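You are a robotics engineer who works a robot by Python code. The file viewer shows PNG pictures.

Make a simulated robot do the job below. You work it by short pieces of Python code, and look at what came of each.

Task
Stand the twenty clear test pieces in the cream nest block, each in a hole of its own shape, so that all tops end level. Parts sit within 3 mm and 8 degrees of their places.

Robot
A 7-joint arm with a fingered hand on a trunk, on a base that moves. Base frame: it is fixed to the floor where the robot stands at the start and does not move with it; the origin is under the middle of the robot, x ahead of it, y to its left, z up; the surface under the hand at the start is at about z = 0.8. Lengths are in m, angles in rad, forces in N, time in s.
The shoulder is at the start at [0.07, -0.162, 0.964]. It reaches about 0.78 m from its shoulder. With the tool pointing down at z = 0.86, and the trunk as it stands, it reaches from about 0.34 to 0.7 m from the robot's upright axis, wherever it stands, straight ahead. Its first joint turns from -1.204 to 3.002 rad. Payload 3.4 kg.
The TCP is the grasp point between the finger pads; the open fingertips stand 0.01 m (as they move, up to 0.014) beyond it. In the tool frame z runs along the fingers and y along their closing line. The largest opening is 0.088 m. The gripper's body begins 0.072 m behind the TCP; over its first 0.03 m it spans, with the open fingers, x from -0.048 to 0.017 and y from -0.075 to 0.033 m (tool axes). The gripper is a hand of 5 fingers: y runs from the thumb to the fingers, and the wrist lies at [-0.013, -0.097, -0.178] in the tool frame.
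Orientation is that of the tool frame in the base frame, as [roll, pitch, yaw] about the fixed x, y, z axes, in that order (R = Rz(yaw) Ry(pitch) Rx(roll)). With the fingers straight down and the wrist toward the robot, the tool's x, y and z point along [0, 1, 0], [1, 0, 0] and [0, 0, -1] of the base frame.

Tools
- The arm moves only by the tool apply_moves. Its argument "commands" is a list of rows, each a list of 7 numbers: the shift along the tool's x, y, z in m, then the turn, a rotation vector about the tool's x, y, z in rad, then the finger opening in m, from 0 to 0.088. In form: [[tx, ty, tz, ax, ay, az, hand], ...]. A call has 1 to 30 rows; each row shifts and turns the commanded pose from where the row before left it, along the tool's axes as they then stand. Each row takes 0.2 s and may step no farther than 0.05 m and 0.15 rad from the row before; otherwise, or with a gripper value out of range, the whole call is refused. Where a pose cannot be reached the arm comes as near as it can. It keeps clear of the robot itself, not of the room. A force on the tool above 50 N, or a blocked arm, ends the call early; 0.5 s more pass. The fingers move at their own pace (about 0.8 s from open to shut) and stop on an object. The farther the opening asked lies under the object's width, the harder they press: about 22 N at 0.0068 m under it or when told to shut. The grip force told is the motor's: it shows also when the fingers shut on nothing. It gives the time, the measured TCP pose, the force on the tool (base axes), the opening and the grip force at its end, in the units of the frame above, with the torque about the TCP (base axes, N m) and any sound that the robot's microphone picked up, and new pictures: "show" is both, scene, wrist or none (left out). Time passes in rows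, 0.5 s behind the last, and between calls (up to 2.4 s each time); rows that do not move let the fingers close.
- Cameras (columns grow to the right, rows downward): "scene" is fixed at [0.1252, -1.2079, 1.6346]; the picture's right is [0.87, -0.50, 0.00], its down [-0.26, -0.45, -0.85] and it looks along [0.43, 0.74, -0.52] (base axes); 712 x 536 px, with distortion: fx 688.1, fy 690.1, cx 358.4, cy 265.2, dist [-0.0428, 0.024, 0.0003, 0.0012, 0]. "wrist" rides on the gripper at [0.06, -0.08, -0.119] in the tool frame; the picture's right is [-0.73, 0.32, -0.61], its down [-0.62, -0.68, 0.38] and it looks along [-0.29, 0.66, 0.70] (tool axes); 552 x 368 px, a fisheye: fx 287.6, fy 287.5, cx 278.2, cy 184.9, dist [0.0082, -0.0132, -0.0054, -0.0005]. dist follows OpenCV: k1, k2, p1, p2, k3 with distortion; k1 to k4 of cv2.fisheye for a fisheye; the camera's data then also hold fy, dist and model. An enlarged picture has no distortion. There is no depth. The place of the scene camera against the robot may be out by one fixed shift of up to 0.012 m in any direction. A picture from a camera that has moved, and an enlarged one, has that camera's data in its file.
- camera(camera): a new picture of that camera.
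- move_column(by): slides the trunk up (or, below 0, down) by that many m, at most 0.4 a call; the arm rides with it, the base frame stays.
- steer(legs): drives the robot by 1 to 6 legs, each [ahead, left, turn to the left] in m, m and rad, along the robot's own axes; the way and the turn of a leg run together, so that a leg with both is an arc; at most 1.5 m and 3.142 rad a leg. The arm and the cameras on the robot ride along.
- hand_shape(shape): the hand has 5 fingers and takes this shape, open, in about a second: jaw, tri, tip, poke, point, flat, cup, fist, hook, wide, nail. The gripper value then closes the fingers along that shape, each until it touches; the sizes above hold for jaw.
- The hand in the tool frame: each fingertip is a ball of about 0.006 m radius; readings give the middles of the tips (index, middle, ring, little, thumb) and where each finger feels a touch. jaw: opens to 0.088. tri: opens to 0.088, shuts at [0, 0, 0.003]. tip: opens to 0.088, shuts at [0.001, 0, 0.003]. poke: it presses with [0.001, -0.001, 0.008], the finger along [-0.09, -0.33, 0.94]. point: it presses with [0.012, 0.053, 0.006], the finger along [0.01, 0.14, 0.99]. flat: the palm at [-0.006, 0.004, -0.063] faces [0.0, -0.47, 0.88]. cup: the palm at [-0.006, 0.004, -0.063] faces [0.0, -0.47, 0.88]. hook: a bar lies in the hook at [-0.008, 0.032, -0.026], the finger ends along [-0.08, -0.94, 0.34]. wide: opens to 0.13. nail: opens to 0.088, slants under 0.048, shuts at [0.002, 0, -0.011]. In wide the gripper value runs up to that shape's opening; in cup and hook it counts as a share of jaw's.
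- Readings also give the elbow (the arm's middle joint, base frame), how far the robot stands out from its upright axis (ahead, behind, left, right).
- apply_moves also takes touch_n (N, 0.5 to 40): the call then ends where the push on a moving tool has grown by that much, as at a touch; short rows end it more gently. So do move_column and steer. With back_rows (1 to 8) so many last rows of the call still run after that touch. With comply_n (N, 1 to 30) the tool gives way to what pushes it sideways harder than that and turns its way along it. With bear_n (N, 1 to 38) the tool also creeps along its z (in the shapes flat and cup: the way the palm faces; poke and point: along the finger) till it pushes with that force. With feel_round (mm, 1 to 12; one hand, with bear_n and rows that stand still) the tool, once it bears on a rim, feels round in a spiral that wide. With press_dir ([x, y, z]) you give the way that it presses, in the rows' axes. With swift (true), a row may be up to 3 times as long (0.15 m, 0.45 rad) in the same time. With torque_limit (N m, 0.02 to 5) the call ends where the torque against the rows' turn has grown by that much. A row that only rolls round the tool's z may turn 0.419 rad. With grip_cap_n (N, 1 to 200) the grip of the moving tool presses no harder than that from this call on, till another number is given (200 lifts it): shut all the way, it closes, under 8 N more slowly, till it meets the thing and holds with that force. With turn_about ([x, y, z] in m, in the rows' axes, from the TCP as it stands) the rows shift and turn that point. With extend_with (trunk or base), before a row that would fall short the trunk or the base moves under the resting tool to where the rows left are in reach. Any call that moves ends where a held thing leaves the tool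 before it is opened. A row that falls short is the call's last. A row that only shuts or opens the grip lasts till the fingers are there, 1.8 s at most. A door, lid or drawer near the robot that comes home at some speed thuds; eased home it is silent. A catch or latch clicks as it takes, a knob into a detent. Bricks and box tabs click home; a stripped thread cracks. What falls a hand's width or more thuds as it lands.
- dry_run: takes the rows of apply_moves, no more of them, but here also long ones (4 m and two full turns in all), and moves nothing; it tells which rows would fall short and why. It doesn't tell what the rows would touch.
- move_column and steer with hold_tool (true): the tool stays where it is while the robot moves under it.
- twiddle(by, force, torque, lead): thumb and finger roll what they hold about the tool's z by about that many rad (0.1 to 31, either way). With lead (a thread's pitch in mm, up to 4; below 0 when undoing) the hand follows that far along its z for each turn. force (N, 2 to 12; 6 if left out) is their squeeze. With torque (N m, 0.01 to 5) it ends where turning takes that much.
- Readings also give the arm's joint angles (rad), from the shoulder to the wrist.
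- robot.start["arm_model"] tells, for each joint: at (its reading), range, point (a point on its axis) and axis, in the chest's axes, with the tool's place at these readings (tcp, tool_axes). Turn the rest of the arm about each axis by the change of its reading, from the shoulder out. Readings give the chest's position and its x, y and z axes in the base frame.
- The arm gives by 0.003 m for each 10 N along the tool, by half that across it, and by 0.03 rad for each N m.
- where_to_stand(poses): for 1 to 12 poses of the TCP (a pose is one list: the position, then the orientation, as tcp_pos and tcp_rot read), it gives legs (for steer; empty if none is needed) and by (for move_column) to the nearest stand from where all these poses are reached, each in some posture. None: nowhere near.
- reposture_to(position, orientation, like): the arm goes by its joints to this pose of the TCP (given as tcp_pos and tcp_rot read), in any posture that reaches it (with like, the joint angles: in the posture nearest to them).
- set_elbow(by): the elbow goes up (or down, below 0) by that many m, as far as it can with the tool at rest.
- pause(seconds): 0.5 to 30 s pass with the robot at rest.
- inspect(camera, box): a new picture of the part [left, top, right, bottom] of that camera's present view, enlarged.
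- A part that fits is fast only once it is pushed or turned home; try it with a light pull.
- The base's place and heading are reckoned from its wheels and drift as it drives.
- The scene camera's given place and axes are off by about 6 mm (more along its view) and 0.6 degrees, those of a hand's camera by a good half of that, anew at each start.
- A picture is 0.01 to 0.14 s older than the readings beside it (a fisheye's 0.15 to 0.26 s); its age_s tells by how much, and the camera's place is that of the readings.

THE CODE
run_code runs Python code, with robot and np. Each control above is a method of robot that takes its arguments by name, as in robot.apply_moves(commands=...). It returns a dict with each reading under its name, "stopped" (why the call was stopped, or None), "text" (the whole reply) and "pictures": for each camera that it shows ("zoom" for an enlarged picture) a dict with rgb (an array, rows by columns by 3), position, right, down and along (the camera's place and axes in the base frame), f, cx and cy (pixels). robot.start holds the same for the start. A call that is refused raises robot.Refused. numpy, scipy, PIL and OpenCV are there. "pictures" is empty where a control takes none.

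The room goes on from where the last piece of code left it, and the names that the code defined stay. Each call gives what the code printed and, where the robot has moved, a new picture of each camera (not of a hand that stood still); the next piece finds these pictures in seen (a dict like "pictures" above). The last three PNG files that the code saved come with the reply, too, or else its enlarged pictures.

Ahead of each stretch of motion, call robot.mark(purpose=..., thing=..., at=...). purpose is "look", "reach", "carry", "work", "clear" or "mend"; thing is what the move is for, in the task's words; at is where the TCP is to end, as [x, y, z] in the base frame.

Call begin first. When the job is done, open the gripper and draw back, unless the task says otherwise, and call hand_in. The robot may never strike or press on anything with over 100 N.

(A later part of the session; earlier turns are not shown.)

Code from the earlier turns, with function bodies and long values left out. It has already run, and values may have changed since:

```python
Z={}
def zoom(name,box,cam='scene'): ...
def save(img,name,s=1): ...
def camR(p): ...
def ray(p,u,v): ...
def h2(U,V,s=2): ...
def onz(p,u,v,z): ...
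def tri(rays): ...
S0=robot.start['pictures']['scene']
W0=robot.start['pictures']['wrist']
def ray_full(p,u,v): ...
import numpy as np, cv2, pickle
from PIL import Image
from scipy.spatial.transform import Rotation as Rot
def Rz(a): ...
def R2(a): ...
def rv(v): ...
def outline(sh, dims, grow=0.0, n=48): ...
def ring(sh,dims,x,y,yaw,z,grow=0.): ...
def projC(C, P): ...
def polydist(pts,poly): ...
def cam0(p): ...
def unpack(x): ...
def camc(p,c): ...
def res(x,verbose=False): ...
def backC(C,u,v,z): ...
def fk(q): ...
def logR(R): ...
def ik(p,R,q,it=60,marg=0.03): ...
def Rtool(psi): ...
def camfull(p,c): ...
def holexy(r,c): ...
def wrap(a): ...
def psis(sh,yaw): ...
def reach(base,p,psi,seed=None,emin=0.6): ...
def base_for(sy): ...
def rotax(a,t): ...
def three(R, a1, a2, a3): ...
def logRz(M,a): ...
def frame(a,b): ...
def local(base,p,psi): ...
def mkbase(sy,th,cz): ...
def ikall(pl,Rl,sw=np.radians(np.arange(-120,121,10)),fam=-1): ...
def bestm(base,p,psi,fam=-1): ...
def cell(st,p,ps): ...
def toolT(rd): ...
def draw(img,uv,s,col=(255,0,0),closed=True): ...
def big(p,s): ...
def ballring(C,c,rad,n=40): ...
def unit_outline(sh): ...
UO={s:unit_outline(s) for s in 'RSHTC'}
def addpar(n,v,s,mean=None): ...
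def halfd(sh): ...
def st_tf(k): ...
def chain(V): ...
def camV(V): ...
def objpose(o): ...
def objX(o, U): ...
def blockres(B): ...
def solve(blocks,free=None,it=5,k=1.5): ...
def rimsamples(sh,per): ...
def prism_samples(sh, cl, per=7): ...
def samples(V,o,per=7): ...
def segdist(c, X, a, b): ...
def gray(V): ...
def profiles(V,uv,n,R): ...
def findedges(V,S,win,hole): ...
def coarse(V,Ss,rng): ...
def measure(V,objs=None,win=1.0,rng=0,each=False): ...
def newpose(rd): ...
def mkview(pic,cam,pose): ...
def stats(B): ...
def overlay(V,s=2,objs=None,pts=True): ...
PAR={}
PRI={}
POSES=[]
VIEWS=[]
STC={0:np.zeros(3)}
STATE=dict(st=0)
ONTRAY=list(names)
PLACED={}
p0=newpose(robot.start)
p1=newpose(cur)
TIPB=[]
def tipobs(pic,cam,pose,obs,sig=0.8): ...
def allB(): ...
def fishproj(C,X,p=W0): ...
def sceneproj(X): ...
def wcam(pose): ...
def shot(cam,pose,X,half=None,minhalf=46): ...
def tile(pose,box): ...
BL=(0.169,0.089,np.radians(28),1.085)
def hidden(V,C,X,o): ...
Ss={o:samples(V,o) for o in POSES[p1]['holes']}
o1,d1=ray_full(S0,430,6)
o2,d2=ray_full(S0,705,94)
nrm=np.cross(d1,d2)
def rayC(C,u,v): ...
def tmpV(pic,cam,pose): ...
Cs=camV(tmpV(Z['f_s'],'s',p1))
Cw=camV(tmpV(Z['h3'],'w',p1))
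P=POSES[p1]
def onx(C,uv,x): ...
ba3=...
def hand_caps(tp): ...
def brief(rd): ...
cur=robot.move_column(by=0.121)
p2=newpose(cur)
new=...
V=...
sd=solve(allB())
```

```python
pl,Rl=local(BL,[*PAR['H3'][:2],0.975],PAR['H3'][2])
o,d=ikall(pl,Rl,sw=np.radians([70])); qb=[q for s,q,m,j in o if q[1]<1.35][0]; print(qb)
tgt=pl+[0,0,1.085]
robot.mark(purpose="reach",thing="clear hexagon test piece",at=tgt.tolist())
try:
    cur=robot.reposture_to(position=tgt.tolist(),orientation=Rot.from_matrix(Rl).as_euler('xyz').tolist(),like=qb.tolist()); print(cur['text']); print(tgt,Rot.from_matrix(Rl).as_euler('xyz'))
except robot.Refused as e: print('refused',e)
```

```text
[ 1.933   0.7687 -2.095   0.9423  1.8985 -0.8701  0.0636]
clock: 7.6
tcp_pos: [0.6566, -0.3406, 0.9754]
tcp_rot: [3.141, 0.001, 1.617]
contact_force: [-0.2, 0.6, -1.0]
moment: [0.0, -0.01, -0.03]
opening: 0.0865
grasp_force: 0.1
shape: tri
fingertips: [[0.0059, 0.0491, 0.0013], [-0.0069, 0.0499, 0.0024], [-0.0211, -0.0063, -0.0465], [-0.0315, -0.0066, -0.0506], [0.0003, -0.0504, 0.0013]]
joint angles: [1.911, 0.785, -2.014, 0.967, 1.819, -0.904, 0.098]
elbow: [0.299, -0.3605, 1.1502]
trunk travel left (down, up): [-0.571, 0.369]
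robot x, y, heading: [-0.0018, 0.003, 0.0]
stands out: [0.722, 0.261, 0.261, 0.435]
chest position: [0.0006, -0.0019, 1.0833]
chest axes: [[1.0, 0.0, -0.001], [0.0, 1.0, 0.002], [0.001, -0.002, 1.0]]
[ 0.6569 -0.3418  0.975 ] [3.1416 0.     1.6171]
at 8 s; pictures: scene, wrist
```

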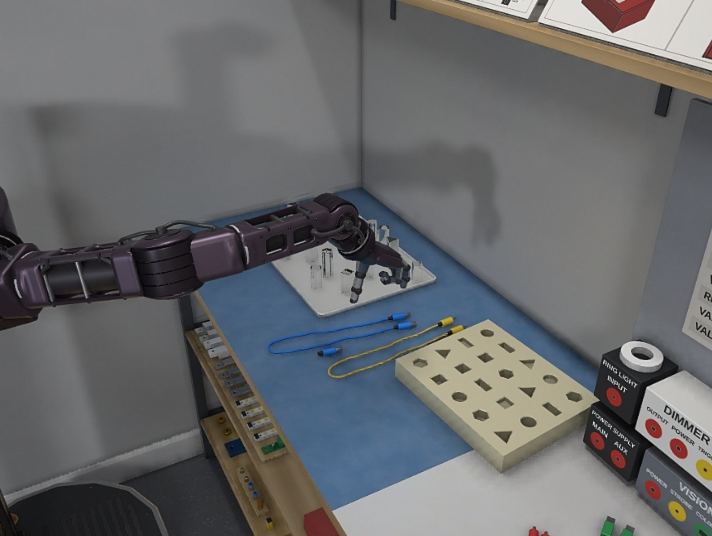

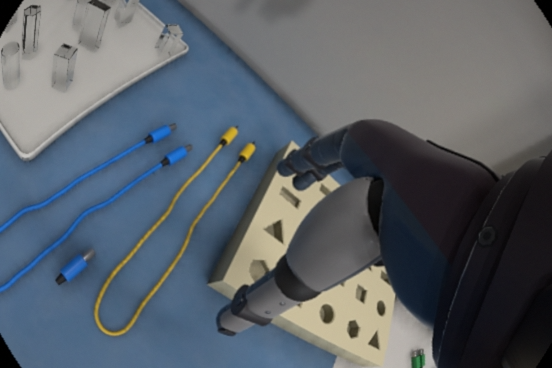

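```python
def show(*ims,name='a.png'):
    h=max(i.shape[0] for i in ims); save(np.hstack([np.pad(i,((0,h-i.shape[0]),(0,0),(0,0))) for i in ims]),name)
def holepts(hs): return np.vstack([objX(h,np.c_[UO[objpose(h)[0]],np.ones(len(UO[objpose(h)[0]]))]) for h in hs])
def piecepts(ks): return np.vstack([objX(k,np.c_[UO[k[0]],np.full(len(UO[k[0]]),lv)]) for k in ks for lv in (0,1)])
def refit(new,rng=4,free=None,verbose=True):
    for V in new: measure(V,rng=rng)
    if verbose: print('shifts',[(np.round(V['shift'][0],1),round(V['shift'][1],1)) for V in new if 'shift' in V])
    solve(allB(),it=4)
    for V in new: measure(V,win=.7)
    sd=solve(allB(),it=3)
    if verbose: print([stats(V['B']) for V in new if V['B']])
    return sd
def report(sd,ns):
    for n in ns: print(n,PAR[n],sd[n])
p3=newpose(cur)
new=[shot('w',p3,holepts([(0,0),(0,1),(0,2)])),shot('w',p3,holepts([(2,0),(4,0),(3,1),(4,1)])),shot('w',p3,piecepts(['S4','C4','R4'])),shot('w',p3,piecepts(['S3']))]
sd=refit(new); report(sd,('cs','cw','z0','blk','pn3'))
def tipsW(pose):
    P=POSES[pose]; A,b=chain(dict(pose=pose,st=P['st'])); return (np.array(P['tips'])@P['R'].T+P['p'])@A.T+b
def tipoverlay(V,s=1.5):
    im=(255*(big(V['pic'],s)/255.)**.7).astype(np.uint8); C=camV(V)
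    for tp in tipsW(V['pose'])[[0,1,4]]: draw(im,projC(C,ballring(C,tp,.006)),s,(255,0,0))
    return im
Vs=shot('s',p3,tipsW(p3),minhalf=30)
show(overlay(new[0],1.3),overlay(new[1],1.3)); save(tipoverlay(Vs),'b.png')
```

```text
shifts [(array([0.1, 0.6]), np.float64(2.7)), (array([0.9, 1.2]), np.float64(4.3)), (array([-1.3, -1.3]), np.float64(1.8)), (array([-0.8, -0.8]), np.float64(3.5))]
[(75, 0.031), (129, 0.028), (756, 0.167), (76, 0.086)]
cs [-0.0118  0.0097  0.0027  0.0088 -0.0014 -0.0065] [0.0018 0.0015 0.0008 0.0002 0.0003 0.0017]
cw [ 0.0041  0.0011  0.0003 -0.0032 -0.0054  0.003 ] [0.0005 0.0004 0.0006 0.0012 0.001  0.0014]
z0 [0.8077] [0.0007]
blk [ 0.7928 -0.5129  0.0502  0.8435  0.0545] [0.0007 0.0007 0.0017 0.0007 0.0001]
pn3 [ 0.0001  0.0002 -0.0003 -0.0007  0.0009 -0.0006] [0.0003 0.0003 0.0002 0.0008 0.0009 0.0008]
at 8 s; pictures: a.png, b.png
```

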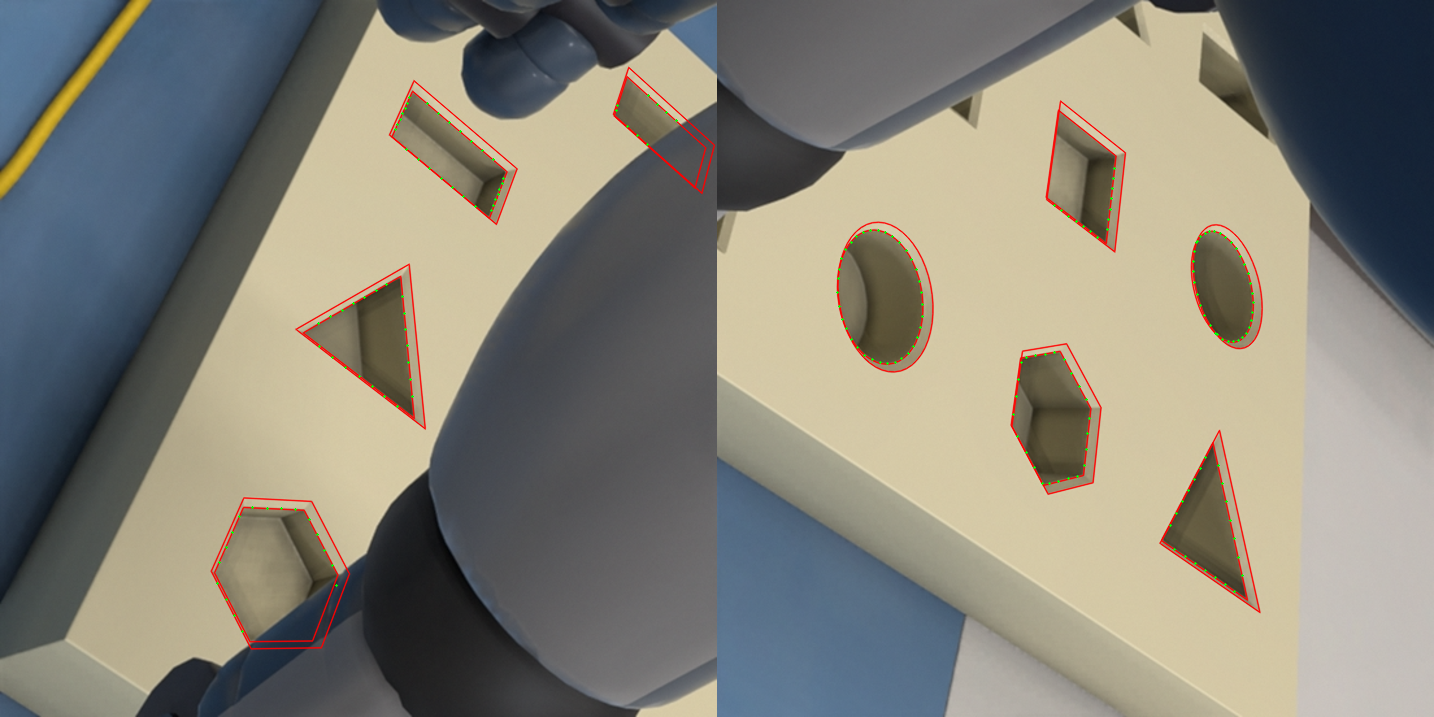

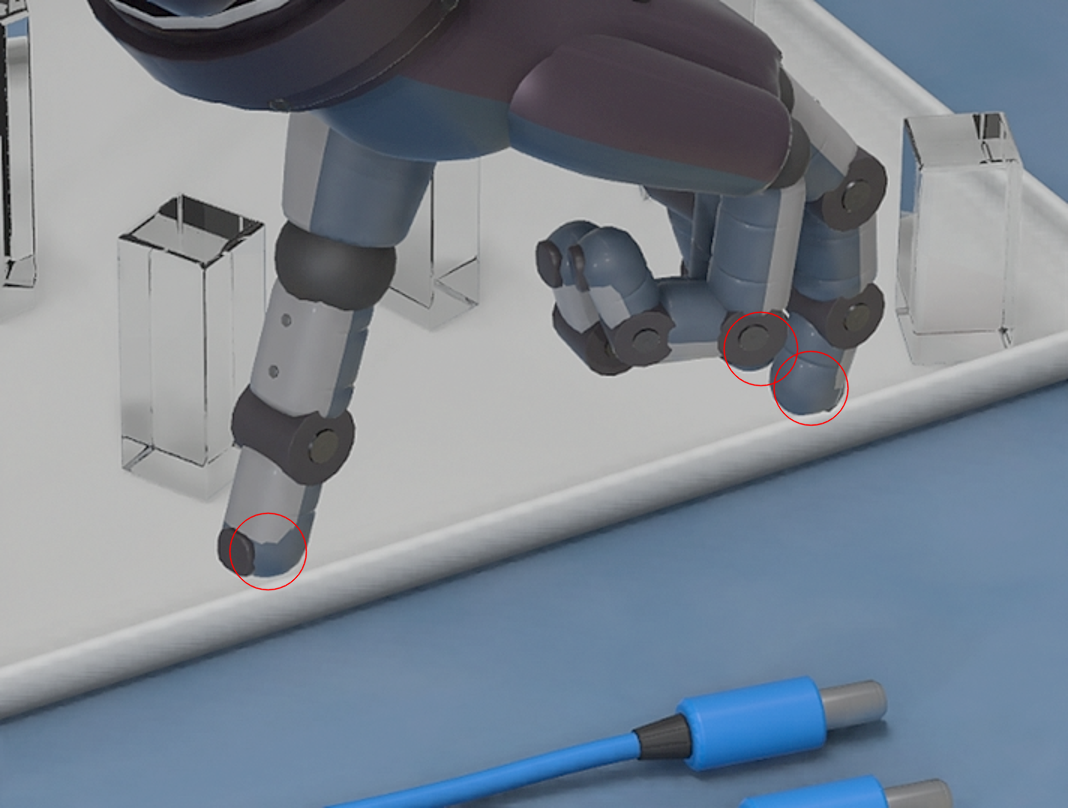

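```python
ba4=r'''
def Jq(pose):
    P=POSES[pose]
    if 'Jq' not in P:
        p,R,ps,ax=fk(np.array(P['rd']['joint angles'])); H=Rz(P['rd']['robot x, y, heading'][2]); P['Jq']=np.r_[H@np.cross(ax,p-ps).T,H@ax.T]
    return P['Jq']
def chain(V):
    n=PAR['pn%d'%V['pose']]+Jq(V['pose'])@PAR['dq']; Rn=rv(n[3:]); tp=POSES[V['pose']]['p']; Rs,ts=st_tf(V['st'])
    return Rs@Rn,Rs@(tp+n[:3]-Rn@tp)+ts
if '_blockres' not in globals(): _blockres=blockres
def blockres(B):
    r,J=_blockres(B); n='pn%d'%B['V']['pose']
    if n in J: J['dq']=J[n]@Jq(B['V']['pose'])
    return r,J
if '_newpose' not in globals(): _newpose=newpose
def newpose(rd):
    i=_newpose(rd); PRI['pn%d'%i]=(np.zeros(6),np.array([.0005]*3+[.002]*3)); return i
def newstation(rd):
    k=STATE['st']+1; STATE['st']=k; b=rd['robot x, y, heading']; STC[k]=np.array([b[0],b[1],0.]); prev=PAR['st%d'%(k-1)].copy()
    addpar('st%d'%k,prev,np.array([.015,.015,.001,.002,.002,.03]),np.r_[prev[:2],0,0,0,prev[5]])
'''
open('ba4.py','w').write(ba4); exec(ba4)
addpar('dq',np.zeros(7),.003)
for i in range(4): PRI['pn%d'%i]=(np.zeros(6),np.array([.0005]*3+[.002]*3))
PRI['blk'][1][4]=.0001
tipobs(Vs['pic'],'s',p3,{4:h2(265,539,1.5),1:h2(807,378,1.5)})
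sd=solve(allB(),it=6); report(sd,('cs','cw','z0','blk','dq','pn0','pn1','pn2','pn3')); print([np.round(blockres(b)[0]*.8,1) for b in TIPB])
def leg_to(rd,x,y,th):
    bx,by,h=rd['robot x, y, heading']; d=R2(-h)@np.array([x-bx,y-by]); a=th-h
    Vm=np.eye(2) if abs(a)<1e-4 else np.array([[np.sin(a),-(1-np.cos(a))],[1-np.cos(a),np.sin(a)]])/a
    return [*np.linalg.solve(Vm,d).tolist(),float(a)]
C=camV(tmpV(Z['e1'],'s',p0))
for nm,(u,v),z in (('fl',(432,85),0.805),('fr',(893,860),0.805),('leg',(542,656),0.0),('shelf2',(530,559),.18),('shelf2b',(667,858),.18),('base',(432,825),.25),('base',(330,729),.25)): print(nm,backC(C,*h2(u,v,1.6),z))
print(leg_to(cur,*BL[:3])); save(np.zeros((8,8,3)),'a.png')
```

```text
cs [-0.0125  0.0049  0.0051  0.0088 -0.0014 -0.0054] [0.0029 0.0019 0.0014 0.0002 0.0003 0.0029]
cw [ 0.0038  0.0012  0.0004 -0.0039 -0.0045  0.0011] [0.0006 0.0005 0.0005 0.0024 0.0028 0.0032]
z0 [0.806] [0.0011]
blk [ 0.7949 -0.5133  0.0513  0.8419  0.0548] [0.0011 0.0016 0.0029 0.0012 0.0001]
dq [-0.0005 -0.0018  0.0016 -0.0018  0.0013 -0.0008  0.0008] [0.0021 0.0023 0.0023 0.0023 0.0024 0.0012 0.0027]
pn0 [-0.      0.0001  0.0006  0.0012 -0.0001 -0.0007] [0.0003 0.0003 0.0003 0.0012 0.0013 0.0011]
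pn1 [ 0.0001  0.0001 -0.0005  0.0014 -0.0002  0.0004] [0.0004 0.0004 0.0004 0.0013 0.0015 0.0013]
pn2 [-0.0006 -0.0001  0.0006 -0.0014  0.0005 -0.0001] [0.0004 0.0003 0.0004 0.0011 0.0013 0.0011]
pn3 [ 0.0006  0.0001 -0.0008 -0.0008  0.0006  0.0003] [0.0005 0.0004 0.0004 0.0015 0.0017 0.0015]
[array([-1. , -0.2]), array([-0.6, -0.7]), array([0.8, 0. ]), array([1.1, 0.4]), array([-0.2, -0.6]), array([ 0.3, -0.2]), array([0.1, 1. ]), array([-0.1,  0.8])]
fl [0.4629 0.3975 0.805 ]
fr [ 0.415  -0.6401  0.805 ]
leg [0.4754 0.385  0.    ]
shelf2 [0.4754 0.3642 0.18  ]
shelf2b [ 0.4516 -0.1039  0.18  ]
base [ 0.2571 -0.0086  0.25  ]
base [0.2024 0.1581 0.25  ]
[0.18840095134417692, 0.04254729169747207, 0.4886921905584123]
at 8 s; pictures: a.png
```

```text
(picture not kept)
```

```python
robot.mark(purpose="reach",thing="clear hexagon test piece",at=[*PAR['H3'][:2].tolist(),0.975])
cur=robot.steer(legs=[leg_to(cur,*BL[:3])]); print(cur['text'])
newstation(cur); p4=newpose(cur)
new=[shot('w',p4,piecepts(['H3'])),shot('w',p4,piecepts(['H1','R3'])),shot('w',p4,piecepts(['S2']))]
sd=refit(new,rng=16); report(sd,('cw','st1'))
show(overlay(new[0],1.2),overlay(new[1],1.2))
```

```text
clock: 9.8
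tcp_pos: [0.9087, 0.0908, 0.9748]
tcp_rot: [-3.141, 0.0, 2.108]
contact_force: [0.4, 0.8, 0.4]
moment: [-0.01, 0.0, 0.02]
opening: 0.0865
grasp_force: 0.2
shape: tri
fingertips: [[0.0059, 0.0491, 0.0013], [-0.0069, 0.0499, 0.0024], [-0.0211, -0.0063, -0.0465], [-0.0315, -0.0066, -0.0506], [0.0003, -0.0504, 0.0013]]
joint angles: [1.911, 0.784, -2.014, 0.963, 1.82, -0.904, 0.096]
elbow: [0.5998, -0.0941, 1.1503]
trunk travel left (down, up): [-0.57, 0.37]
robot x, y, heading: [0.1701, 0.0838, 0.488]
stands out: [0.722, 0.261, 0.261, 0.435]
chest position: [0.1701, 0.0833, 1.0833]
chest axes: [[0.8833, 0.4688, -0.0016], [-0.4688, 0.8833, 0.0019], [0.0023, -0.0009, 1.0]]
shifts [(array([0.2, 0.2]), np.float64(6.7)), (array([ 0.2, -0.4]), np.float64(7.9)), (array([1.1, 0.6]), np.float64(8.0))]
[(63, 0.112), (200, 0.087), (53, 0.063)]
cw [ 0.0037  0.0013  0.0005 -0.0032 -0.0042  0.0004] [0.0006 0.0005 0.0005 0.0023 0.0028 0.0032]
st1 [-0.0003 -0.0005 -0.0001 -0.0001 -0.0014  0.0004] [0.0017 0.0025 0.0008 0.0016 0.0012 0.0025]
at 10 s; pictures: scene, wrist, a.png
```

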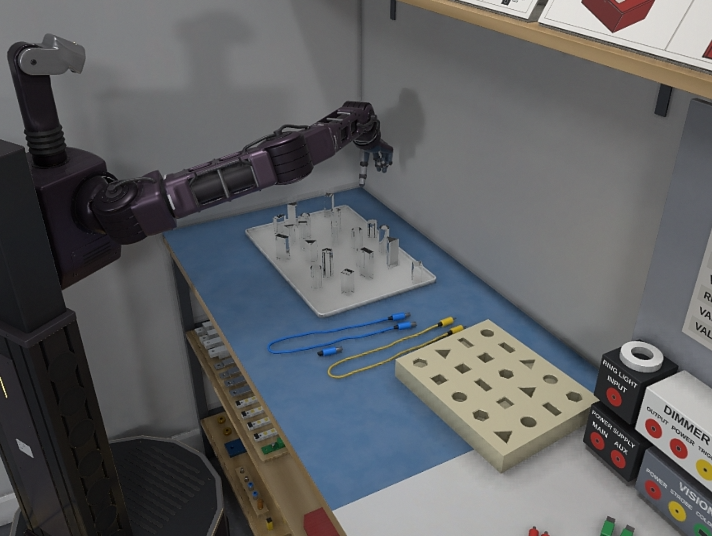

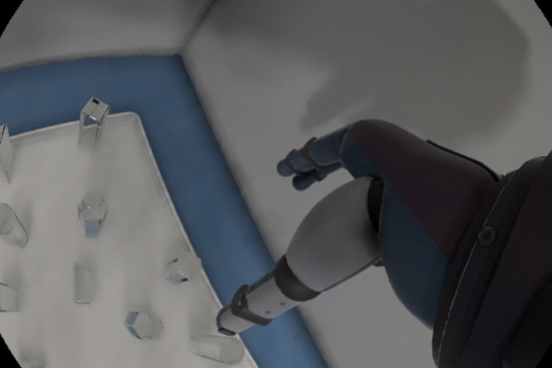

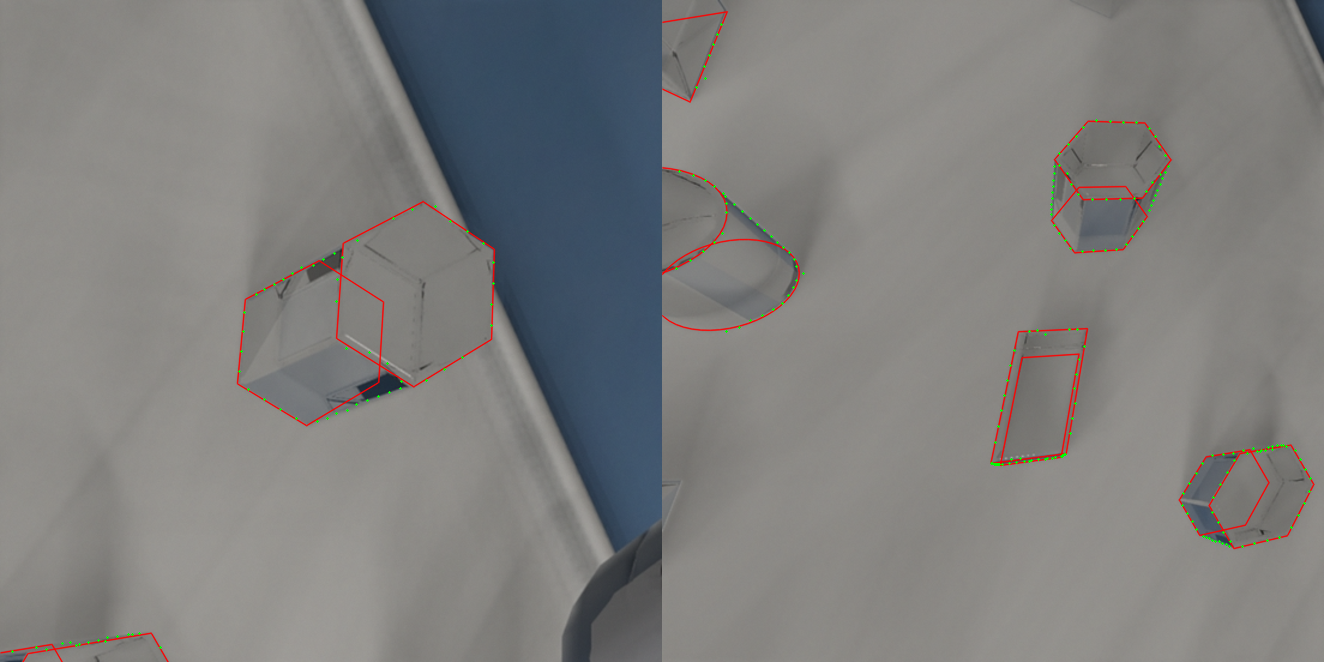

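```python
mv=r'''
def toolW(pose):
    P=POSES[pose]; A,b=chain(dict(pose=pose,st=P['st'])); return A@P['R'],A@P['p']+b
def psi_of(R): return np.arctan2(R[1,1],R[0,1])
def sm(u): u=np.clip(u,0,1); return u*u*(3-2*u)
def rows_from(R0,p0,path):
    rows=[];R,p=R0,p0
    for Rn,pn,o in path:
        rows.append([*(R.T@(pn-p)).tolist(),*logR(R.T@Rn).tolist(),float(o)]); R,p=Rn,pn
    return rows
def line(R0,p0,R1,p1,n,o0,o1=None,ease=True,zlag=0):
    o1=o0 if o1 is None else o1; w=logR(R1@R0.T); out=[]
    for i in range(1,n+1):
        u=sm(i/n) if ease else i/n; ux=sm(i/(n-zlag)) if zlag else u
        p=p0+(p1-p0)*[ux,ux,u]; out.append((rv(w*ux)@R0,p,o1))
    return out
def arc(R0,p0,R1,p1,zc,o,vmax=.046,lead=.55,tail=.7):
    # up to zc, across, down: the three parts overlap
    w=logR(R1@R0.T); L=np.linalg.norm((p1-p0)[:2]); up=zc-p0[2]; dn=zc-p1[2]
    nu=max(2,np.ceil(abs(up)*1.5/.036)) if abs(up)>.004 else 0; nd=max(3,np.ceil(abs(dn)*1.5/.03)); nh=max(3,np.ceil(L*1.3/vmax),np.ceil(np.linalg.norm(w)*1.3/.14))
    def trap(u,a=.23):
        u=np.clip(u,0,1); v=1/(1-a); return v*u*u/(2*a) if u<a else (1-v*(1-u)**2/(2*a) if u>1-a else v*(u-a/2))
    t1=nu*lead; t2=t1+nh-min(nd*tail,nh*.35); N=int(np.ceil(t2+nd)); out=[]
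    for i in range(1,N+1):
        t=i*(t2+nd)/N; u=trap((t-t1)/nh); p=p0+(p1-p0)*u; p[2]=p0[2]+up*(sm(t/nu) if nu else u)-dn*sm((t-t2)/nd)
        out.append((rv(w*u)@R0,p,o))
    return out
def body_caps(o):
    h=o/2+.006
    return [([0,-h,.003],[0,-h-.002,-.016],.007),([0,-h-.002,-.016],[.002,-.032-h*.1,-.044],.008),([.002,-.034,-.044],[.002,-.026,-.07],.012),
     ([.006,h,.003],[.007,h+.009,-.009],.007),([-.007,h,.003],[-.008,h+.011,-.007],.007),([.007,h+.009,-.009],[.008,h*.5+.022,-.031],.007),([-.008,h+.011,-.007],[-.01,h*.5+.026,-.03],.007),
     ([-.026,0,-.030],[-.028,.023,-.028],.0065),([-.039,0,-.037],[-.042,.017,-.037],.0065),([-.042,.017,-.037],[-.042,.018,-.068],.007),([-.035,.015,-.075],[-.035,-.06,-.1],.014),([0,-.06,-.1],[-.013,-.097,-.178],.04)]
def obstacles(skip=None):
    ob=[(k,ring(k[0],DIMS(),*PAR[k][:3],0)[:,:2],PAR['z0'][0]+PAR[k][3]) for k in ONTRAY if k!=skip]
    for k,h in PLACED.items():
        if k!=skip: sh,xy,yaw,z,_=objpose(h); ob.append((k,ring(sh,DIMS(),*xy,yaw,0)[:,:2],z+STATE.get('proud',.035)))
    ob.append(('box',BOX[0],BOX[1])); return ob
def DIMS(): return dict(Rw=2*PAR['dR'][0],Rl=2*PAR['dR'][1],**{s:PAR['d'+s][0] for s in 'SHTC'})
def clearance(path,skip=None,held=0,sub=3):
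    best=(9,None); ob=obstacles(skip); pts=[];rad=[]
    for j,(R,p,o) in enumerate(path):
        pp=path[max(j-1,0)][1]
        for u in np.arange(1,sub+1)/sub:
            caps=body_caps(o)+([([0,0,0],[0,0,held-.008],.016)] if held else [])
            for a,b,r in caps:
                X=np.array(a)+np.linspace(0,1,4)[:,None]*(np.array(b)-a); pts.append(X@R.T+pp+(p-pp)*u); rad.append(np.full(4,r))
    X=np.vstack(pts); rad=np.concatenate(rad)
    for k,poly,zt in ob:
        near=np.linalg.norm(X[:,:2]-poly.mean(0),axis=1)<(.08 if k!='box' else 9)
        if not near.any(): continue
        d=np.maximum(-polydist(X[near,:2],poly),0); c=np.hypot(d,np.maximum(X[near,2]-zt,0))-rad[near]
        if c.min()<best[0]: best=(round(float(c.min()),4),k)
    return best
LOG=[]
def go(path,pose=None,dry=True,**kw):
    global cur,pnow
    R0,p0=toolW(pnow); rows=rows_from(R0,p0,path); a=np.array(rows)
    assert np.linalg.norm(a[:,:3],axis=1).max()<=.05 and np.linalg.norm(a[:,3:6],axis=1).max()<=.15 and len(rows)<=30,(a,)
    if dry:
        d=robot.dry_run(commands=rows); STATE['dry']=d
        if not dry_ok(d): print('DRY RUN:',d['text']); raise RuntimeError('dry run')
    cur=robot.apply_moves(commands=rows,**kw); pnow=newpose(cur); LOG.append((rows,kw,POSES[pnow]['rd']))
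    R,p=toolW(pnow); print('t %.1f n %d stop %s | err mm %s rot mrad %s | F %s open %.4f grip %.1f q %s z %.3f'%(cur['clock'],len(rows),cur['stopped'],np.round((p-path[-1][1])*1e3,1),np.round(logR(R@path[-1][0].T)*1e3),cur['contact_force'],cur['opening'],cur['grasp_force'],np.round(cur['joint angles'],2),cur['chest position'][2]))
    return cur
def torep(p):
    A,b=chain(dict(pose=pnow,st=POSES[pnow]['st'])); return np.round(A.T@(p-b),4).tolist()
'''
open('mv.py','w').write(mv); exec(mv)
BOX=(np.array([[.845,-.672],[.845,-.99],[1.03,-.99],[1.03,-.672]]),1.0)
pnow=p4
k='H3'; R0,p0=toolW(pnow); top=PAR['z0'][0]+PAR[k][3]
R1=Rtool(PAR[k][2]); p1_=np.r_[PAR[k][:2],top+.022]
path=line(R0,p0,R1,p1_,6,.037); print(clearance(path,skip=k), clearance([(R1,p1_-[0,0,.03],.037)],skip=k))
d=robot.dry_run(commands=rows_from(R0,p0,path)); print({a:b for a,b in d.items()})
```

```text
(0.025, 'H2') (0.0191, 'H2')
{'stopped': None, 'text': 'every row is in reach\nfingertips at the last pose, as now bent (base frame): [[0.951, 0.125, 0.872], [0.959, 0.113, 0.871], [0.918, 0.072, 0.92], [0.922, 0.063, 0.925], [0.869, 0.068, 0.873]]', 'every row is in reach': '', 'fingertips at the last pose, as now bent (base frame)': [[0.951, 0.125, 0.872], [0.959, 0.113, 0.871], [0.918, 0.072, 0.92], [0.922, 0.063, 0.925], [0.869, 0.068, 0.873]], 'pictures': {}}
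at 10 s; pictures: scene, wrist
```

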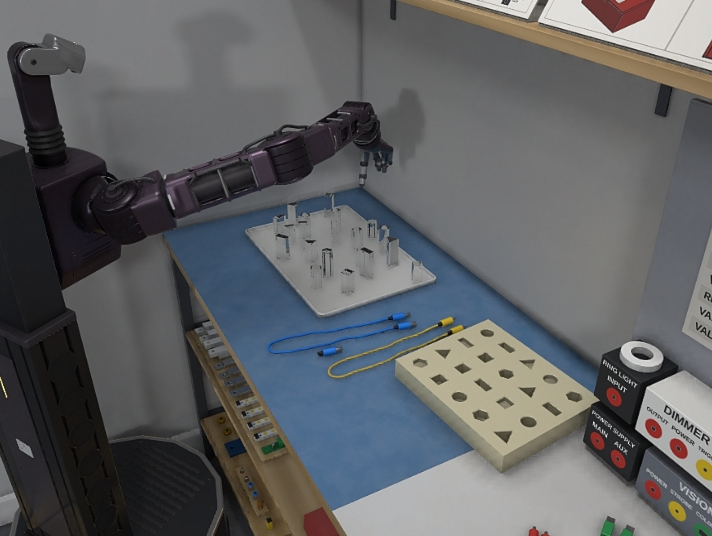

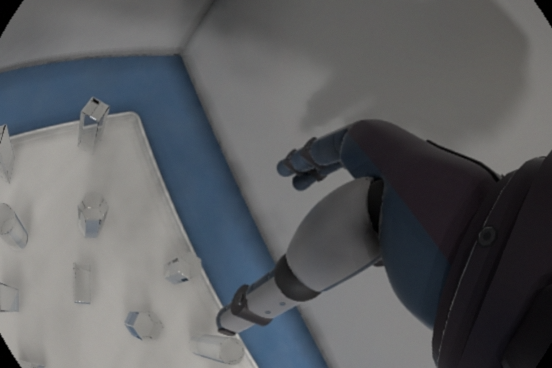

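```python
def dry_ok(d): return 'every row is in reach' in d['text']
robot.mark(purpose="reach",thing="clear hexagon test piece",at=torep(p1_-[0,0,.03]))
go(path); print(cur['fingertips'])
Vw=shot('w',pnow,np.vstack([piecepts(['H3']),tipsW(pnow)[[0,1,4]]])); Vs=shot('s',pnow,np.vstack([piecepts(['H3']),tipsW(pnow)]),minhalf=32)
new=[Vw,shot('w',pnow,piecepts(['H1','R3'])),Vs]
sd=refit(new,rng=4); report(sd,('cw','st1','dq','pn%d'%pnow))
def ov2(V,s):
    im=overlay(V,s); C=camV(V)
    for tp in tipsW(V['pose'])[[0,1,4]]: draw(im,projC(C,ballring(C,tp,.006)),s,(255,255,0))
    return (255*(im/255.)**.75).astype(np.uint8)
save(ov2(Vw,2),'a.png'); save(ov2(Vs,1.5),'b.png')
```

```text
t 11.4 n 6 stop None | err mm [-0.1  0.3  0.8] rot mrad [ 2. -2. -2.] | F [-0.1, -0.1, 0.9] open 0.0362 grip 0.1 q [ 1.71  0.78 -2.03  0.96  1.79 -0.7   0.11] z 1.083
[[0.0079, 0.0237, 0.0027], [-0.0071, 0.0238, 0.003], [-0.0218, -0.0061, -0.047], [-0.0318, -0.0068, -0.0528], [-0.0002, -0.0247, 0.0031]]
shifts [(array([-0.3,  2.3]), np.float64(5.1)), (array([-1.5,  1.9]), np.float64(2.1)), (array([0.2, 0.2]), np.float64(3.3))]
[(40, 0.154), (198, 0.113), (312, 0.168)]
cw [ 0.0038  0.0012  0.0006 -0.0044 -0.0054 -0.0003] [0.0006 0.0005 0.0005 0.0023 0.0027 0.0031]
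st1 [ 0.0006  0.0006 -0.0005  0.0007 -0.0015  0.0011] [0.0017 0.0022 0.0008 0.0015 0.0011 0.0022]
dq [ 0.0012 -0.002   0.0018 -0.0023  0.0011 -0.0008  0.0005] [0.002  0.0023 0.0022 0.0022 0.0024 0.0011 0.0027]
pn5 [ 0.001   0.0007 -0.0003  0.0006 -0.0003  0.0001] [0.0004 0.0004 0.0004 0.0015 0.0015 0.0015]
at 11 s; pictures: scene, wrist, a.png, b.png
```

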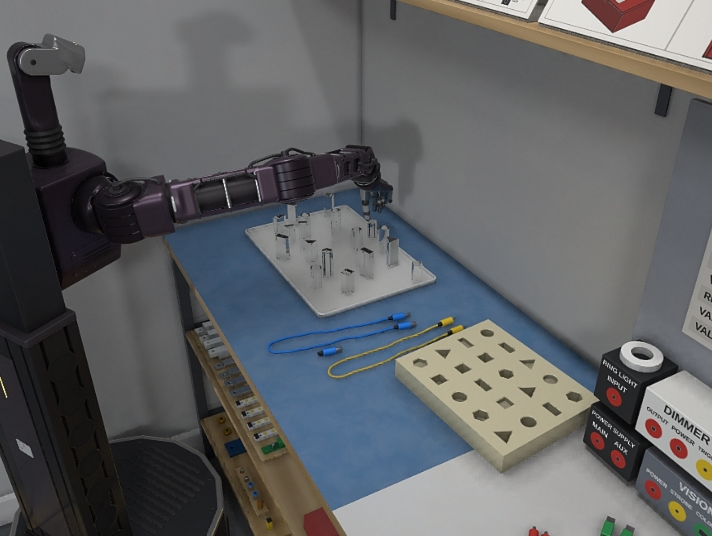

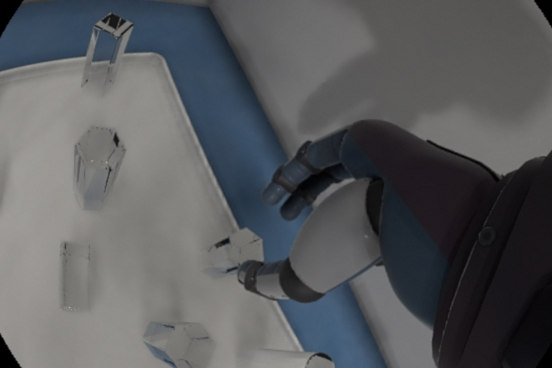

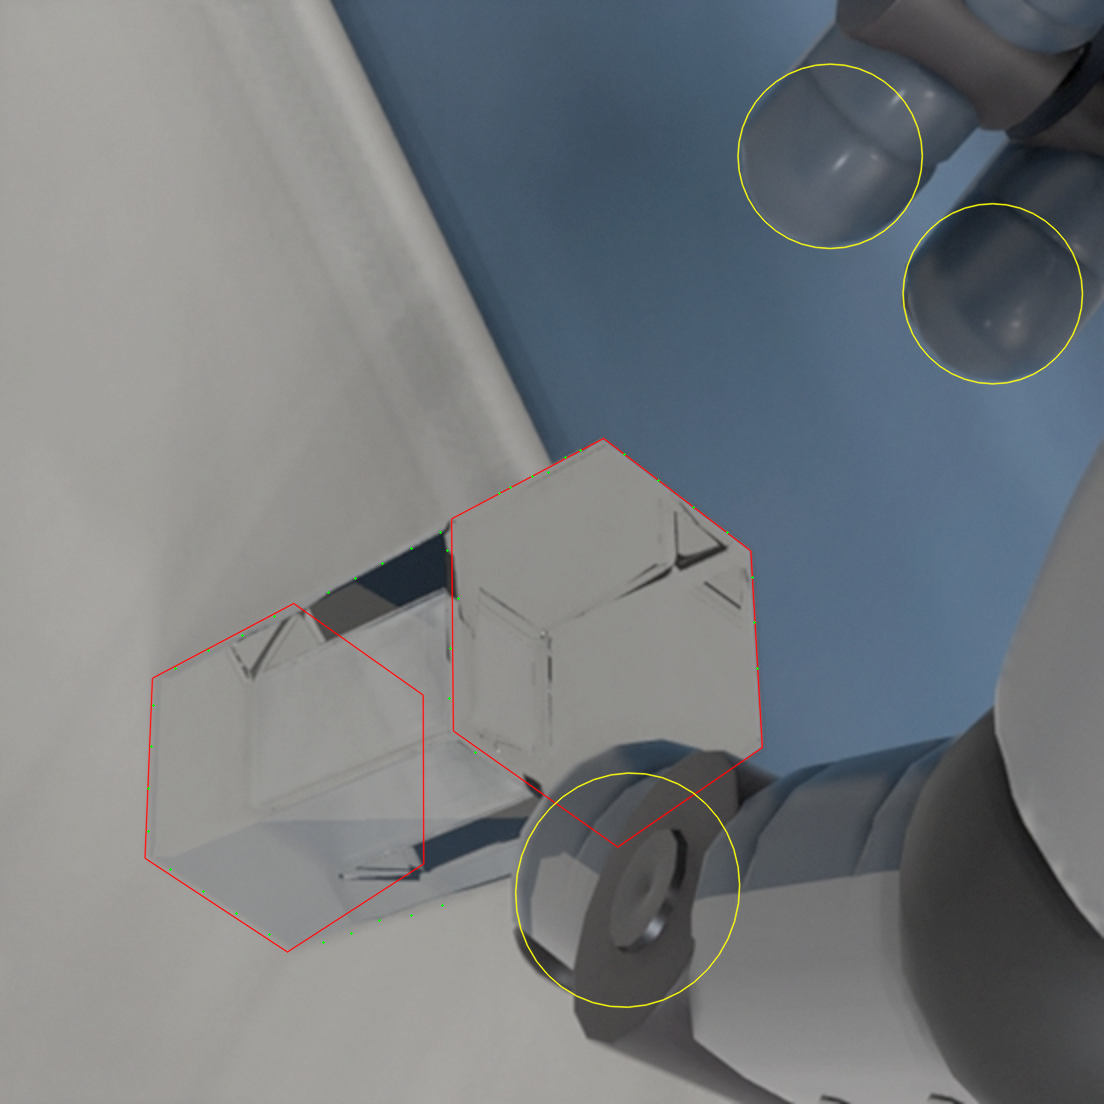

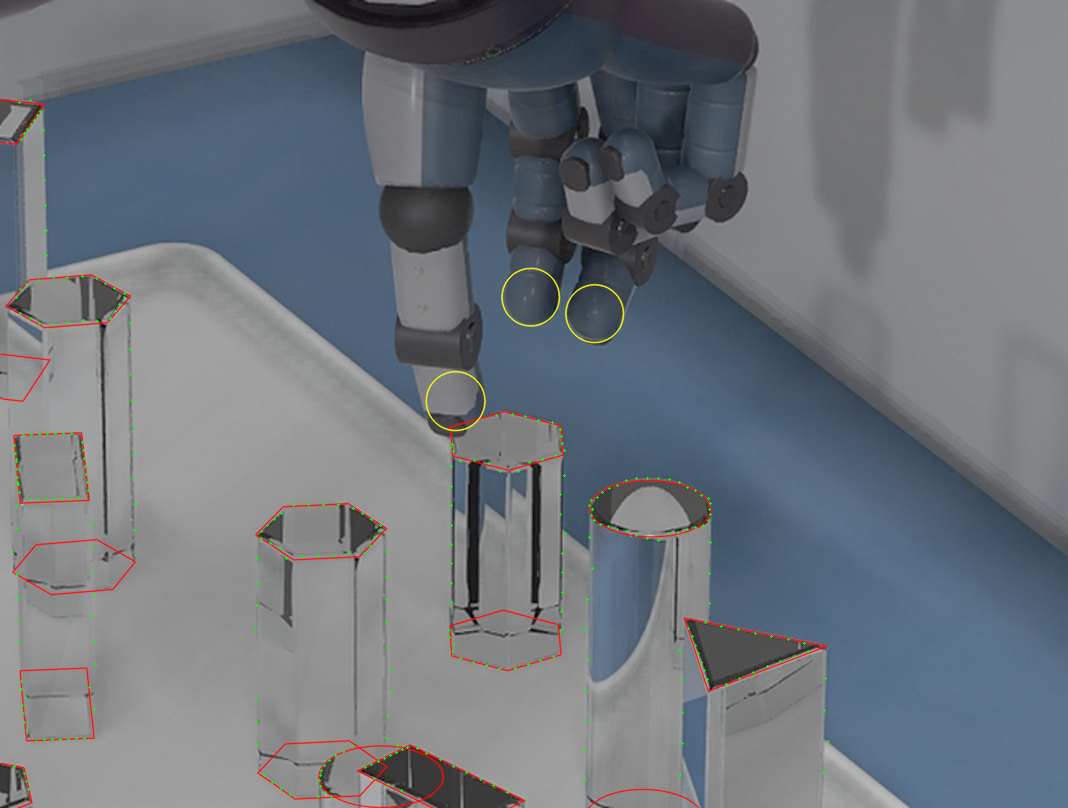

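```python
tipobs(Vw['pic'],'w',pnow,{0:h2(830,156),1:h2(994,293)},sig=.4); tipobs(Vs['pic'],'s',pnow,{0:h2(531,297,1.5),1:h2(595,315,1.5),4:h2(453,403,1.5)},sig=.6)
sd=solve(allB(),it=3)
GOFF={'H':(.0003,-.0004),'S':(.0003,-.0004),'R':(.0003,-.0004),'C':(.0003,.0004),'T':(.0003,-.0012)}
OPEN={'H':.037,'S':.035,'R':.029,'C':.038,'T':.036}
def grasp_pose(k,psi,depth=.008):
    R=Rtool(psi); p=np.r_[PAR[k][:2],PAR['z0'][0]+PAR[k][3]-depth]-R@[*GOFF[k[0]],0]; return R,p
k='H3'; R1,pg=grasp_pose(k,PAR[k][2]); R0,p0=toolW(pnow); print((pg-p0)*1e3)
path=line(R0,p0,R1,pg,4,OPEN['H'],zlag=1)+[(R1,pg,OPEN['H']),(R1,pg,0.)]
go(path,grip_cap_n=10); print(cur['text'])
Vw=shot('w',pnow,np.vstack([piecepts(['H3']),tipsW(pnow)[[0,1,4]]])); Vs=shot('s',pnow,np.vstack([piecepts(['H3']),tipsW(pnow)]),minhalf=32)
for V in (Vw,Vs): measure(V,objs=['H3'],win=1)
show(ov2(Vw,1.4),ov2(Vs,1.4)[:,200:800])
for V in (Vw,Vs): V['B']=[]
```

```text
[ -1.6666  -2.0453 -29.9883]
t 14.2 n 6 stop None | err mm [-1.4  0.  -0.2] rot mrad [-4.  5.  2.] | F [-0.3, 0.3, -0.8] open 0.0204 grip 7.3 q [ 1.65  0.77 -2.02  0.95  1.78 -0.65  0.11] z 1.083
clock: 14.2
tcp_pos: [0.9101, 0.0926, 0.8441]
tcp_rot: [-3.131, 0.002, 2.107]
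contact_force: [-0.3, 0.3, -0.8]
mean force: [-0.14, 0.03, -0.09]
moment: [0.03, 0.0, 0.01]
opening: 0.0204
grasp_force: 7.3
shape: tri
fingertips: [[0.0069, 0.0159, 0.0027], [-0.0071, 0.0166, 0.0024], [-0.0211, -0.0067, -0.0499], [-0.0293, -0.0075, -0.0559], [0.0, -0.0144, 0.0025]]
touch: [[0.0062, 0.0127, 0.0023], [-0.0071, 0.0136, 0.0022], -, -, [0.0002, -0.0105, 0.0022]]
joint angles: [1.648, 0.773, -2.021, 0.946, 1.782, -0.651, 0.113]
elbow: [0.608, -0.0884, 1.0905]
joints allow a turn about the tool's z of: [1.396, -0.524]
trunk travel left (down, up): [-0.57, 0.37]
robot x, y, heading: [0.1701, 0.0838, 0.488]
stands out: [0.709, 0.261, 0.261, 0.434]
chest position: [0.1699, 0.0829, 1.0831]
chest axes: [[0.8833, 0.4688, -0.0012], [-0.4688, 0.8833, 0.0021], [0.002, -0.0013, 1.0]]
at 14 s; pictures: scene, wrist, a.png
```

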